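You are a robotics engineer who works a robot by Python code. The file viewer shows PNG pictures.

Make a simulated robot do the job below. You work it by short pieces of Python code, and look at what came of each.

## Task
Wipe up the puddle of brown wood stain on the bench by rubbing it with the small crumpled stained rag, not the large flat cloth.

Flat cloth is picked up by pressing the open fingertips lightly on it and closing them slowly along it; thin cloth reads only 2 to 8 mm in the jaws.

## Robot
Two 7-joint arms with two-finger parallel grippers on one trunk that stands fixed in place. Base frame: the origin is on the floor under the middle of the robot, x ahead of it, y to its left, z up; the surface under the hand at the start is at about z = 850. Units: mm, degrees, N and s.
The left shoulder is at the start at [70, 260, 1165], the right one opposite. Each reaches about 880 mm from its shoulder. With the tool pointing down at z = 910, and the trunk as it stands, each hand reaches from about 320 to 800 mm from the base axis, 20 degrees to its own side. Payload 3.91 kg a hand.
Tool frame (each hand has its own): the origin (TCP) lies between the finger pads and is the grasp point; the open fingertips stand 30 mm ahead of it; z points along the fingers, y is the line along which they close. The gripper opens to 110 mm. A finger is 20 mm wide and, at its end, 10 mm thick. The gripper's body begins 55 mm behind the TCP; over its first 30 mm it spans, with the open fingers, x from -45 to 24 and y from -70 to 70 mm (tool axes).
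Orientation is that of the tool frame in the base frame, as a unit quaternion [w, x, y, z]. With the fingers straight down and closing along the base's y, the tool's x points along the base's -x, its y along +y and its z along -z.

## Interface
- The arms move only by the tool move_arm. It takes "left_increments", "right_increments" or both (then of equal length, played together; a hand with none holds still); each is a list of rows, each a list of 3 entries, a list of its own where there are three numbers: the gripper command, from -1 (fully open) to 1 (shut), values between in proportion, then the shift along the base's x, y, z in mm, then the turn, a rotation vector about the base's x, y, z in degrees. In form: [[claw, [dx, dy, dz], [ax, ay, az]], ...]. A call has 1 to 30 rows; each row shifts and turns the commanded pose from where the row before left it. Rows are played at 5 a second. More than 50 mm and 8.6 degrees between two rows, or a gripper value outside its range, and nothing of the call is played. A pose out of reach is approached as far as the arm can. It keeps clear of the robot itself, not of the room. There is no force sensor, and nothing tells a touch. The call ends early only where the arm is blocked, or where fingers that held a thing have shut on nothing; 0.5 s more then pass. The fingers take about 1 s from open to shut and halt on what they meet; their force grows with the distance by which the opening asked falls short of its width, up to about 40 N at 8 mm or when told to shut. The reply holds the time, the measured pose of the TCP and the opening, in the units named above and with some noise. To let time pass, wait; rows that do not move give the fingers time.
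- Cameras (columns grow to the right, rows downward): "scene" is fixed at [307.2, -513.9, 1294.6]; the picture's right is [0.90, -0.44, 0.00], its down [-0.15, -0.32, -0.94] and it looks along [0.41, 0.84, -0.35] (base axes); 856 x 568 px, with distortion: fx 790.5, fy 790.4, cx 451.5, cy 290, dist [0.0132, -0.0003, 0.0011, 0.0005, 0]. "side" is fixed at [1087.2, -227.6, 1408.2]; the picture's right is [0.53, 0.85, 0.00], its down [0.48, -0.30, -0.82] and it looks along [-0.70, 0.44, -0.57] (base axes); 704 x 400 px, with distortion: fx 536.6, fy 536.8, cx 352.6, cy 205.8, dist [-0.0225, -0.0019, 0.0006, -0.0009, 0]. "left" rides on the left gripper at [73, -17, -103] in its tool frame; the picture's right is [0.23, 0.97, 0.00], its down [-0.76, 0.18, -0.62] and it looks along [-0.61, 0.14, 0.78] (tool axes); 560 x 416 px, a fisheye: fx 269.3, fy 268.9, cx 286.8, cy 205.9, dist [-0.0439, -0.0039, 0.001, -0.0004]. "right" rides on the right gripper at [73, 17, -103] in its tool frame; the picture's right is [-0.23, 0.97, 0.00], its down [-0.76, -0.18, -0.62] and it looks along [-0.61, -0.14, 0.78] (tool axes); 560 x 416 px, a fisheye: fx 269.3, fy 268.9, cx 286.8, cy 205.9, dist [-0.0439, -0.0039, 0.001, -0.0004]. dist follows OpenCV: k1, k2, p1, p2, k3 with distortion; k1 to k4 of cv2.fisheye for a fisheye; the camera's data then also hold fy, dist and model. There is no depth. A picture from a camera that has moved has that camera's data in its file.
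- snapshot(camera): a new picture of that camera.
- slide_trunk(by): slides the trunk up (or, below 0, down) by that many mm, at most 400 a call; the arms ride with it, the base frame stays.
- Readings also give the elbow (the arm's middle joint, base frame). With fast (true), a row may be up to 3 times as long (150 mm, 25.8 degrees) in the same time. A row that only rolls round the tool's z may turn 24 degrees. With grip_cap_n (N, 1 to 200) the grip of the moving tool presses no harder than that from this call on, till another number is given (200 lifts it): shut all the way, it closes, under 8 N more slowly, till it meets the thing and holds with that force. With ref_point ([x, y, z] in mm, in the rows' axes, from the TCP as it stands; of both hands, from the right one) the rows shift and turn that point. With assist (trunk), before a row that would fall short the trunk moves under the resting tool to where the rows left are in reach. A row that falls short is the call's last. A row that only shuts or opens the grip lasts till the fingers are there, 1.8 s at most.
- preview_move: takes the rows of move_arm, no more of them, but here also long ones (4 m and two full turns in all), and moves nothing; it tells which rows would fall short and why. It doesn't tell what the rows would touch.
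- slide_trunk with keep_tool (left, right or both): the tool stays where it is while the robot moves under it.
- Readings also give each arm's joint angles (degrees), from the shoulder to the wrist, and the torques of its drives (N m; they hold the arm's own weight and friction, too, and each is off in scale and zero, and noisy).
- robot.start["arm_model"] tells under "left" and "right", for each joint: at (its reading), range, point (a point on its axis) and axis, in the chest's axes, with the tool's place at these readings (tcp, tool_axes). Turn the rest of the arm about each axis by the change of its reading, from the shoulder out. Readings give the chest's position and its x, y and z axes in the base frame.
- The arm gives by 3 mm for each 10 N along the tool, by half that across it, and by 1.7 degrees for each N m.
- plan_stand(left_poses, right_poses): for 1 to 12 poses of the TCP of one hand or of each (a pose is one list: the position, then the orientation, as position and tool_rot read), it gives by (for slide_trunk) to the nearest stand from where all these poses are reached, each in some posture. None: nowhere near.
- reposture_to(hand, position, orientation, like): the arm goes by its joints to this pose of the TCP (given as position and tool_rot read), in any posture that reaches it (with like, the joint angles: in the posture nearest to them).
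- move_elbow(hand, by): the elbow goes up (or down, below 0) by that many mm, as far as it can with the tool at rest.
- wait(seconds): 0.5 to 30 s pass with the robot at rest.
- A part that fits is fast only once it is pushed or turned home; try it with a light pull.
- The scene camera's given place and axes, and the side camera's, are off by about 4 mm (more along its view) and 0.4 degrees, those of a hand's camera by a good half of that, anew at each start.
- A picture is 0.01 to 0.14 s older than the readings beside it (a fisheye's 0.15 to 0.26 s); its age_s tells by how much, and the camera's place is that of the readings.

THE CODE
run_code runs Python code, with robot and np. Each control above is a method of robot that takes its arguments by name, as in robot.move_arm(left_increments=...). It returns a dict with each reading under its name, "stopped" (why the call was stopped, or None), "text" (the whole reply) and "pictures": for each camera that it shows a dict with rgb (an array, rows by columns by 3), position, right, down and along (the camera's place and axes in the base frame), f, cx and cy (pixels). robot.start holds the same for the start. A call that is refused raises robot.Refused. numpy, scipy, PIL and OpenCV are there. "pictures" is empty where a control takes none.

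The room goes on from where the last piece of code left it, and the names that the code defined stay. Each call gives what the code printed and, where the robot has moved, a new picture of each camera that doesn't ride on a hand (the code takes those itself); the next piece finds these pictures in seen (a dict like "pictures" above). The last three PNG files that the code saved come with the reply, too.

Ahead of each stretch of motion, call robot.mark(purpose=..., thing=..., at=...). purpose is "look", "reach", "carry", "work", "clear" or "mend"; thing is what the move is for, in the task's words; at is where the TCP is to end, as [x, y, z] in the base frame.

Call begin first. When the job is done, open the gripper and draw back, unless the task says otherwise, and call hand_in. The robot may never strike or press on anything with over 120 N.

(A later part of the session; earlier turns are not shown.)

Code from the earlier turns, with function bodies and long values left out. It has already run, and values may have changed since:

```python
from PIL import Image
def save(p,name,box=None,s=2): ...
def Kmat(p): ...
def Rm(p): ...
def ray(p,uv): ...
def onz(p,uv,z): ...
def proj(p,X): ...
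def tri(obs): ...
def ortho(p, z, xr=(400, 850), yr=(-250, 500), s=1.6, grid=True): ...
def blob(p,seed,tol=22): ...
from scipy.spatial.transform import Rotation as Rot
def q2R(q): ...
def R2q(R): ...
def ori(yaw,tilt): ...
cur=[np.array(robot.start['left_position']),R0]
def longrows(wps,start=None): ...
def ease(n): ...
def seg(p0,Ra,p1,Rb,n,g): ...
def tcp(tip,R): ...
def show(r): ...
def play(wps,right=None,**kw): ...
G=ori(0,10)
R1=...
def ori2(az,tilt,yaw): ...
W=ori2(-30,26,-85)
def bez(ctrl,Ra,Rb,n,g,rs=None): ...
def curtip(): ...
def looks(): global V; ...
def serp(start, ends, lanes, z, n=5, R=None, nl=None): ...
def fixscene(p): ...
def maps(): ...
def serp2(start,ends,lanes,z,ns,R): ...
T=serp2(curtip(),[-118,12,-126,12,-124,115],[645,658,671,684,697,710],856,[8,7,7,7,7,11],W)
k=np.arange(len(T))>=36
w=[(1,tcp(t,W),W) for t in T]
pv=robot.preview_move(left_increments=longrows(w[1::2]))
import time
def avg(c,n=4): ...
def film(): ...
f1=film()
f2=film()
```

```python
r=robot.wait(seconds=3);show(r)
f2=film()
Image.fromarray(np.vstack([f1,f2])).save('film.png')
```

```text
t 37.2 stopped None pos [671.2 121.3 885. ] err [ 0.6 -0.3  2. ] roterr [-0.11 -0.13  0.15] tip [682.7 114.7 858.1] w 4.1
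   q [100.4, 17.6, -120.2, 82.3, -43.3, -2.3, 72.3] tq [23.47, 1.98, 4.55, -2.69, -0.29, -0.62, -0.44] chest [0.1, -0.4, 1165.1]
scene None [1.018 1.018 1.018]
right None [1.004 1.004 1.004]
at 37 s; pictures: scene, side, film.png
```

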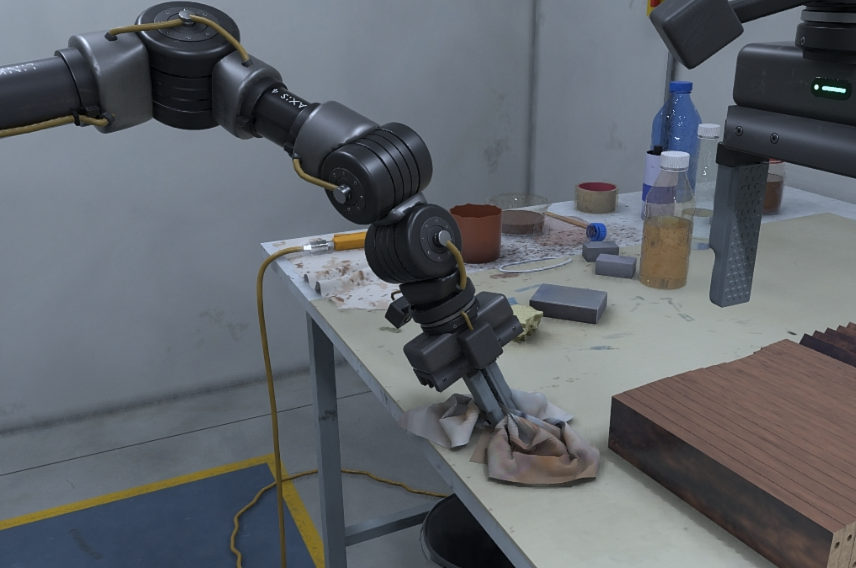

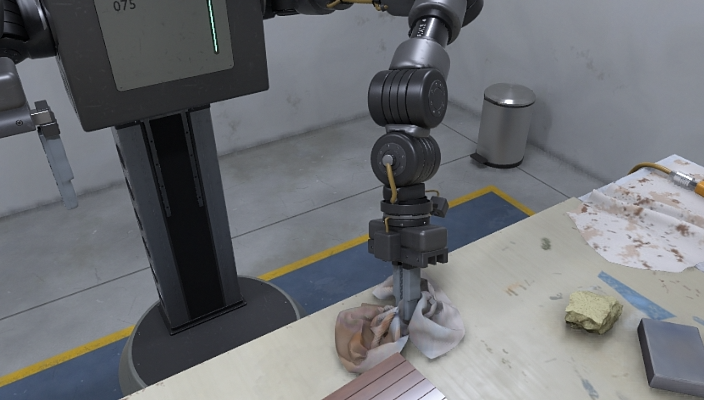

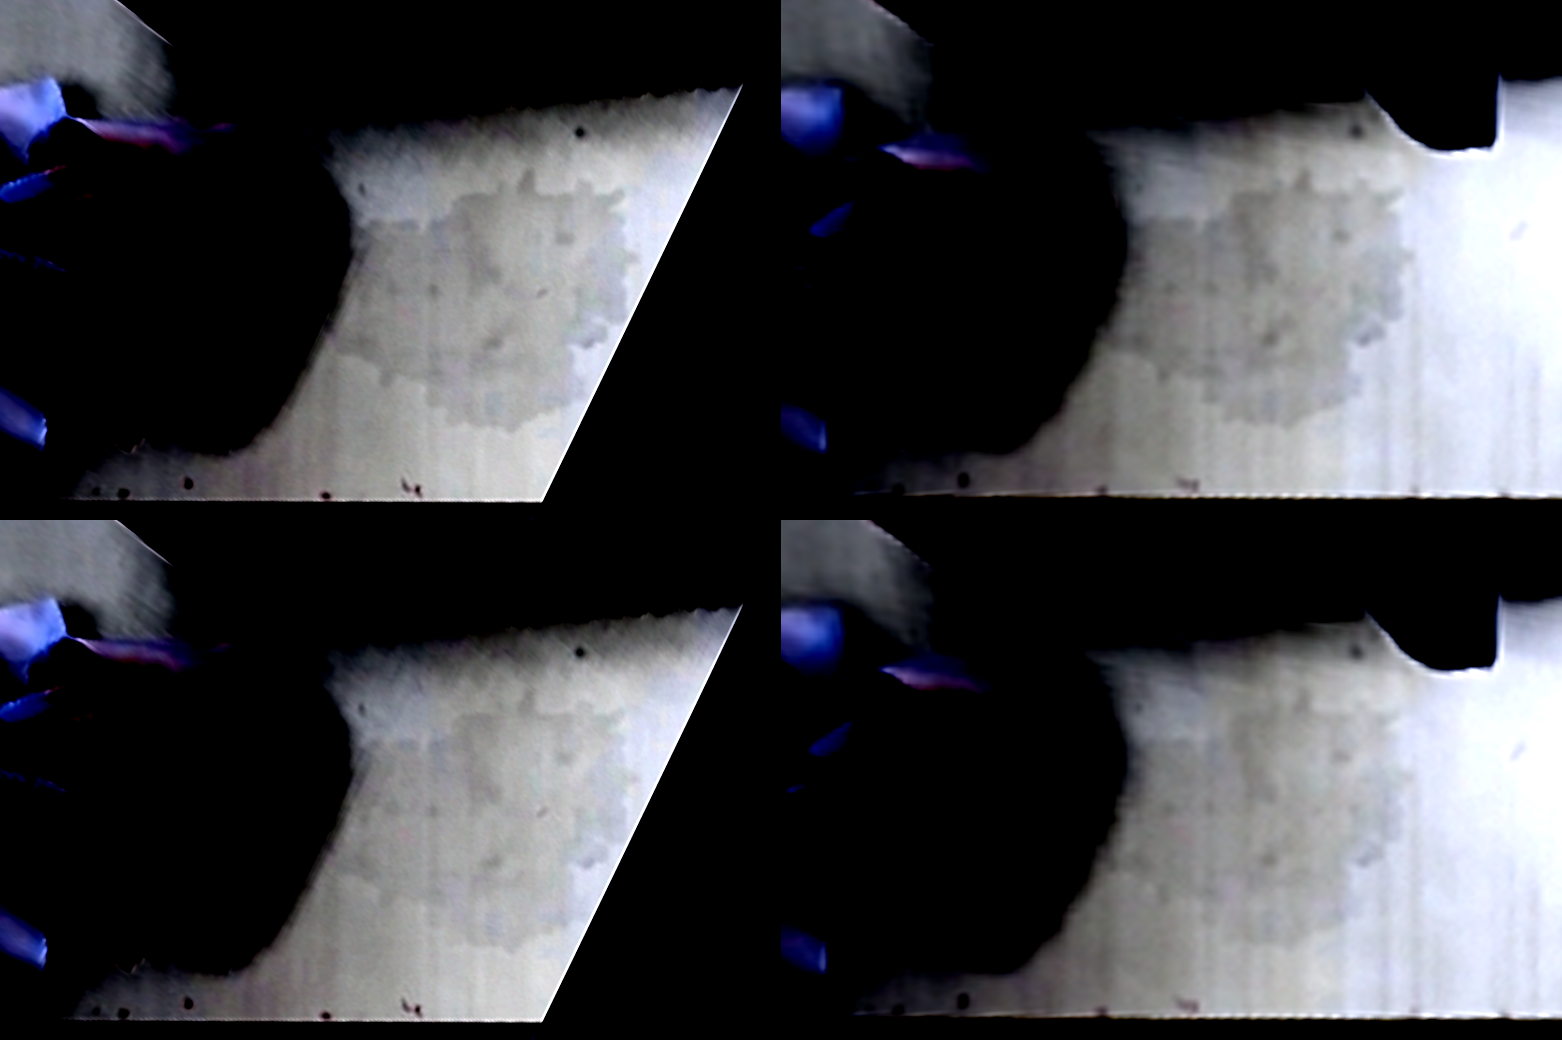

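```python
w=bez([curtip(),[685,125,985],[705,228,985],[710,230,863]],W,G,18,1)
pv=robot.preview_move(left_increments=longrows(w));print(pv['text'])
if 'every row' in pv['text']:
    robot.mark(purpose='carry',thing='small crumpled stained rag',at=w[-1][1].tolist())
    r=play(w);looks();maps()
```

```text
every row is in reach
t 41.2 stopped None pos [705.9 230.  891.6] err [ 1.1  0.  -0.9] roterr [ 0.01 -0.1  -0.11] tip [711.2 230.  862.1] w 4.1
   q [95.5, 14.3, -110.3, 51.2, -70.2, 9.7, 129.2] tq [27.9, 1.76, 4.53, -2.7, 0.07, -0.54, -0.18] chest [0.6, -0.1, 1165.0]
at 41 s; pictures: scene, side, scene.png, side.png, m.png
```

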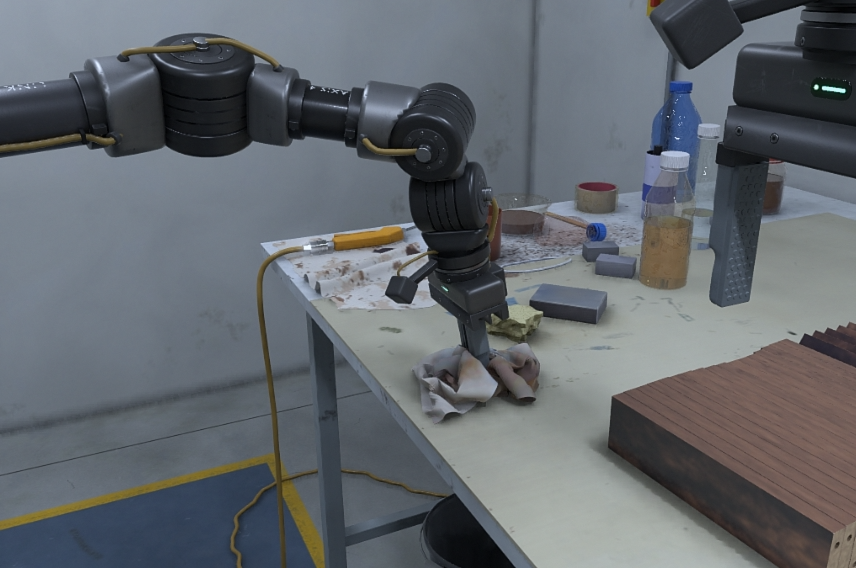

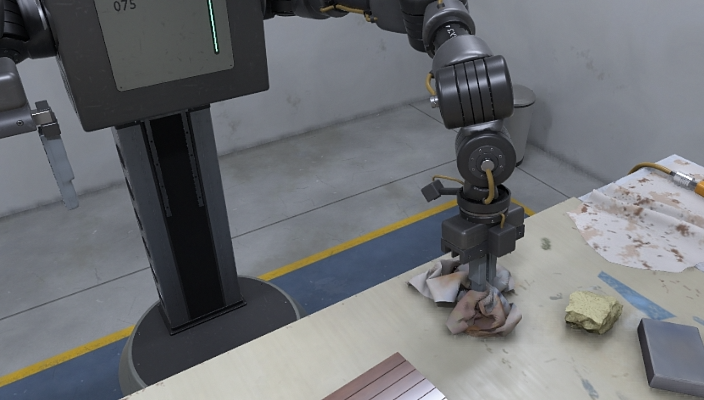

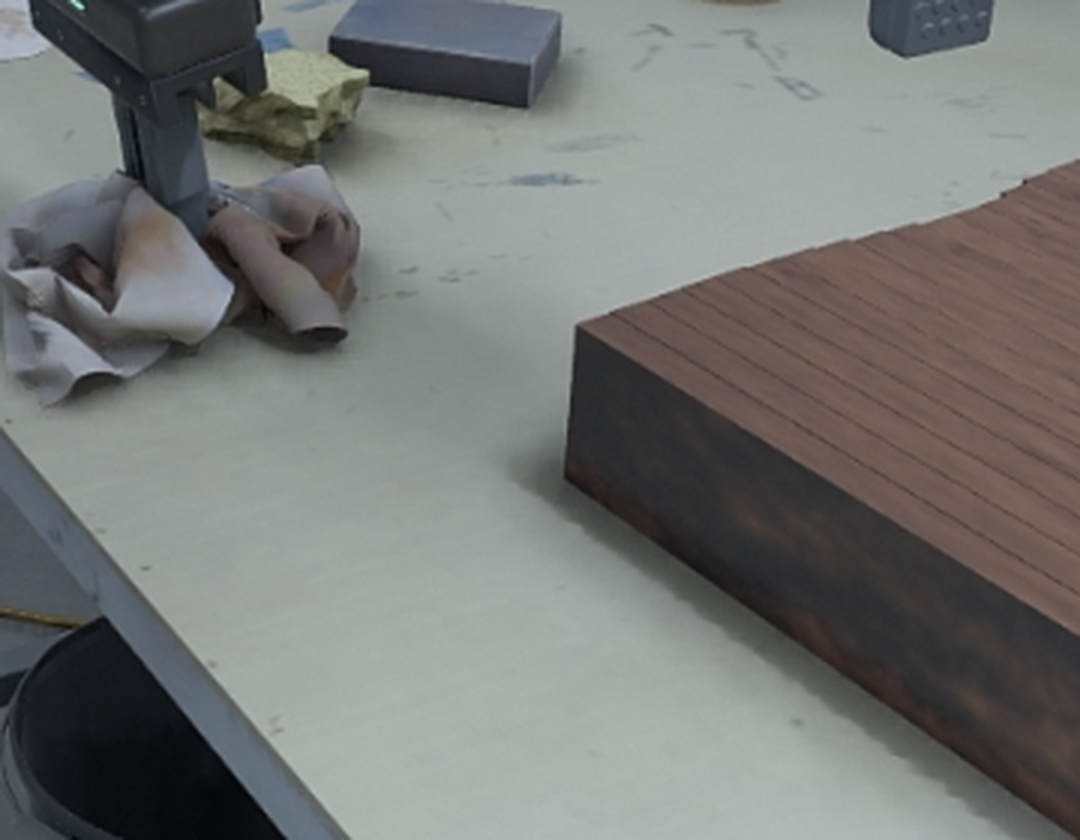

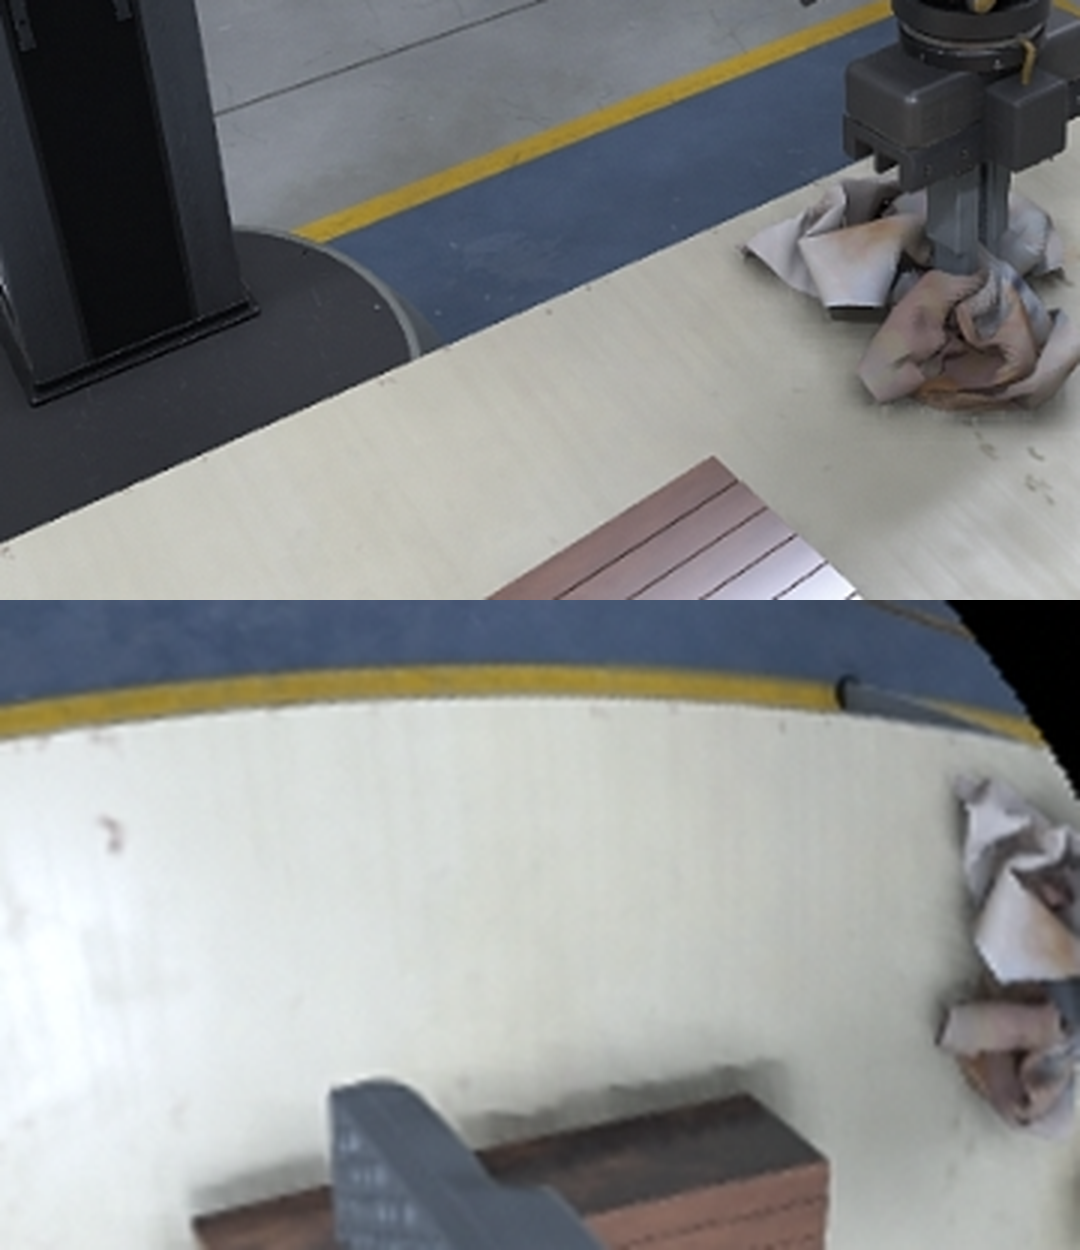

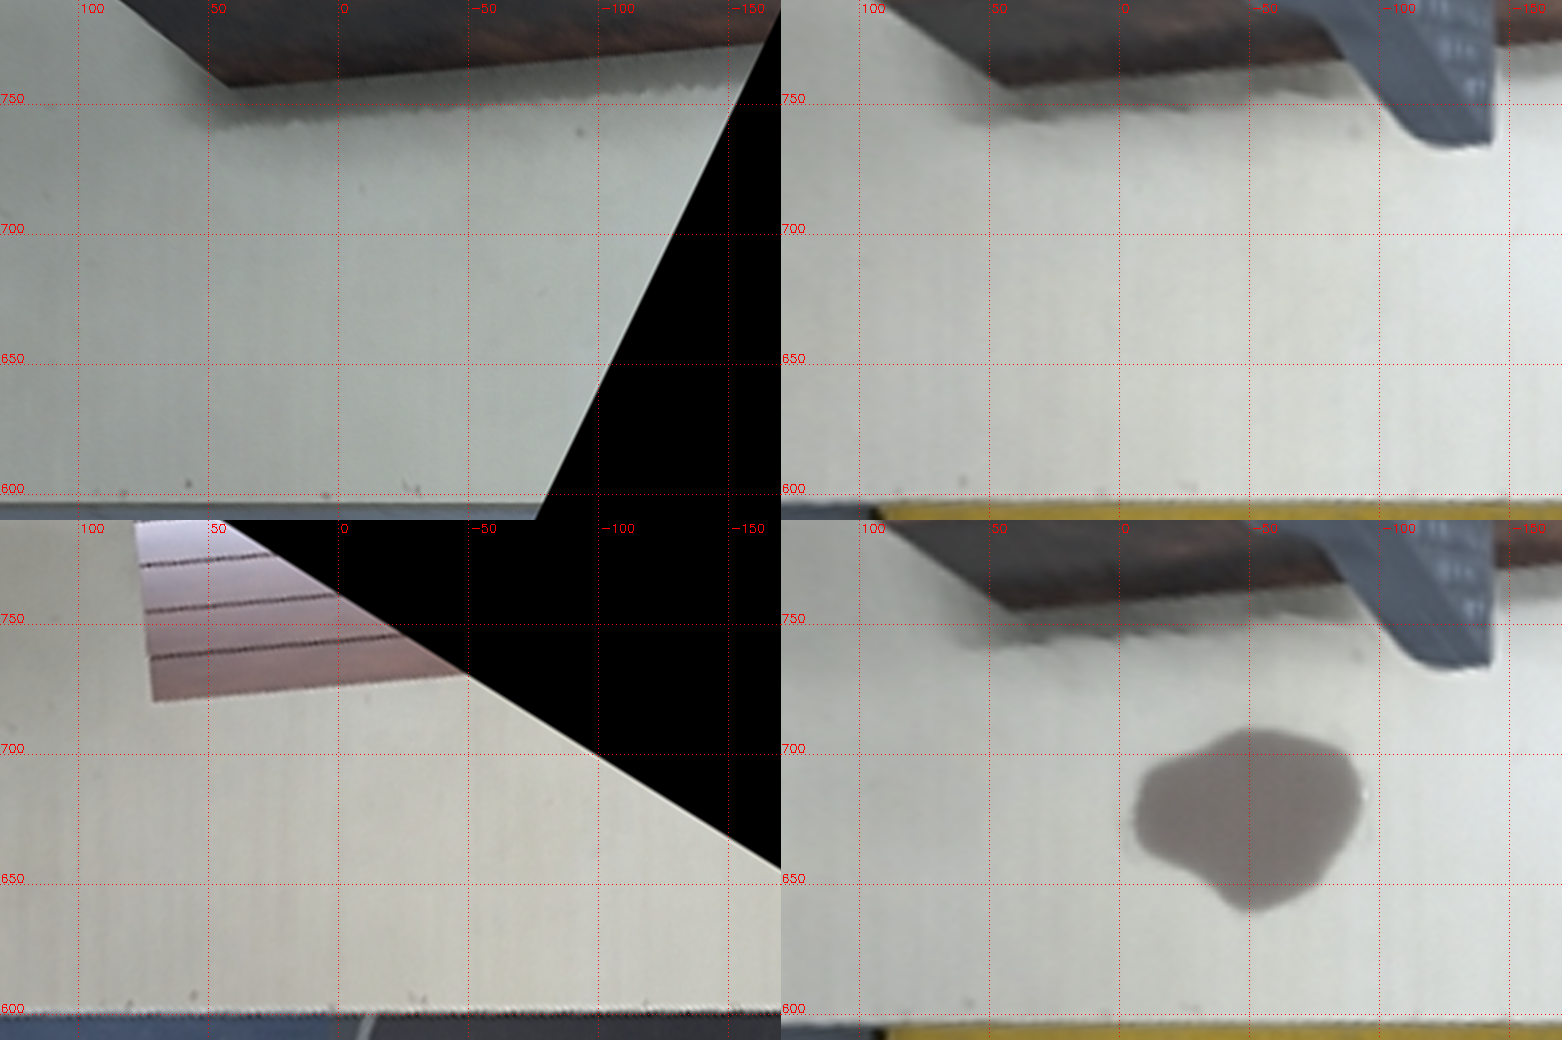

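```python
up=bez([curtip(),[700,230,960],[685,240,1010],[645,255,1060]],G,G,11,-1)
gs=[-0.2,-0.3,-0.5,-0.8]+[-1]*7
w=[(0.0,cur[0].copy(),G)]+[(g,p,R) for g,(_,p,R) in zip(gs,up)]
pv=robot.preview_move(left_increments=longrows(w));print(pv['text'])
if 'every row' in pv['text']:
    robot.mark(purpose='clear',thing='small crumpled stained rag',at=w[-1][1].tolist())
    r=play(w);looks();save(V['right'],'scene.png',None,1.8)
```

```text
every row is in reach
t 48.9 stopped None pos [ 639.9  255.7 1089.5] err [ 0.1  0.7 -0. ] roterr [ 0.12  0.13 -0.1 ] tip [ 645.   255.8 1059.9] w 110.0
   q [123.4, 21.4, -121.0, 75.0, -74.6, 26.5, 141.2] tq [23.61, -0.82, 4.96, -4.76, -0.19, -0.46, -0.29] chest [0.2, 0.7, 1165.3]
at 49 s; pictures: scene, side, left.png, side.png, scene.png
```

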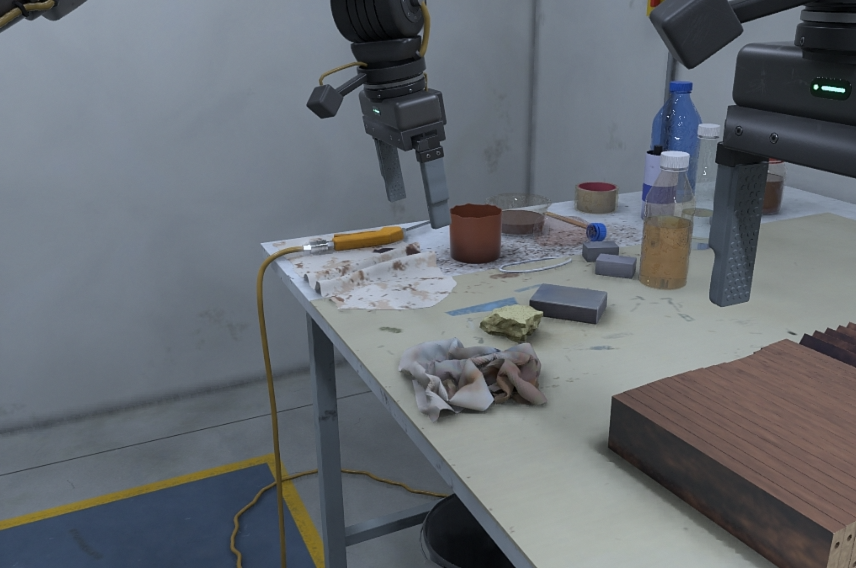

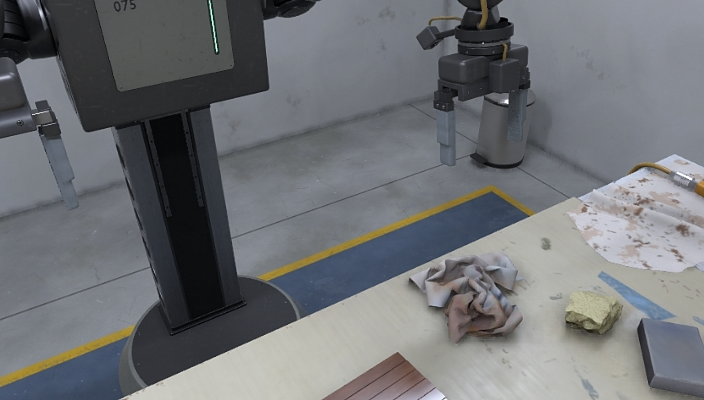

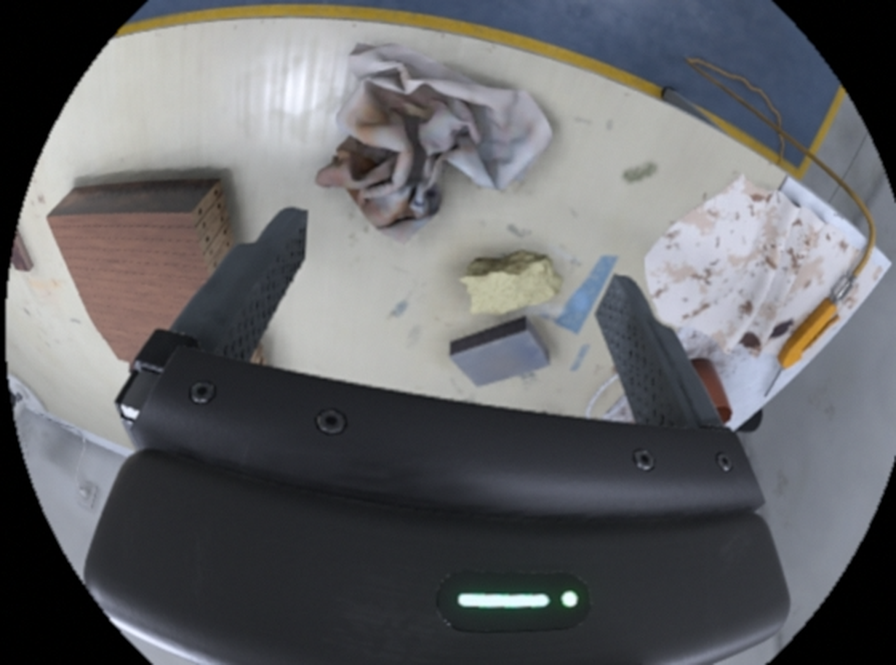

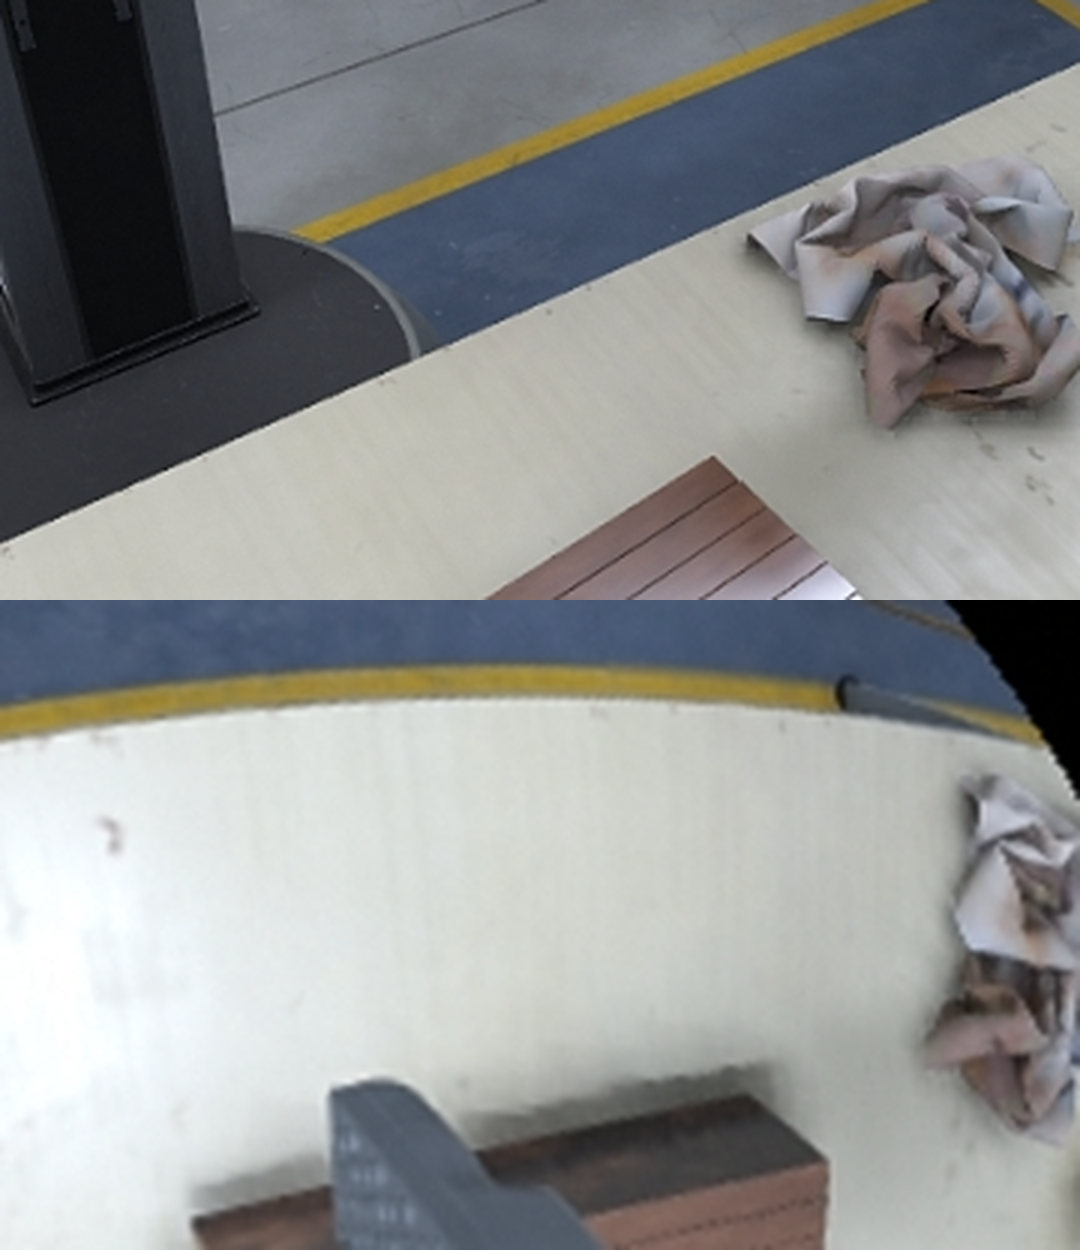

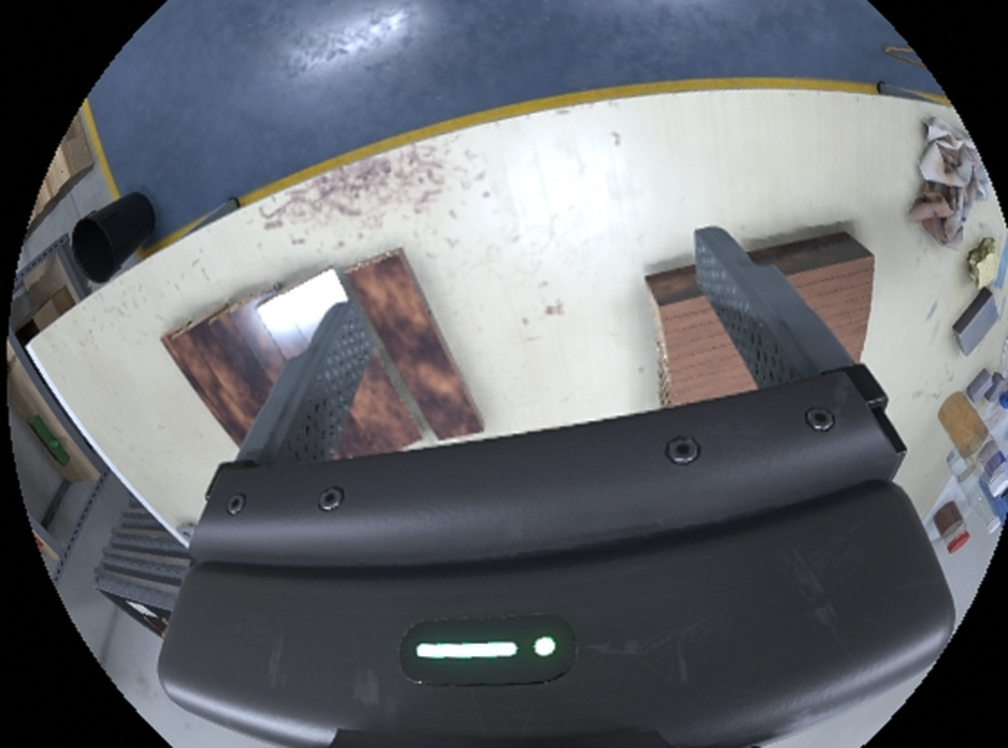

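Request:
hand_in()

```text
Handed in.
```

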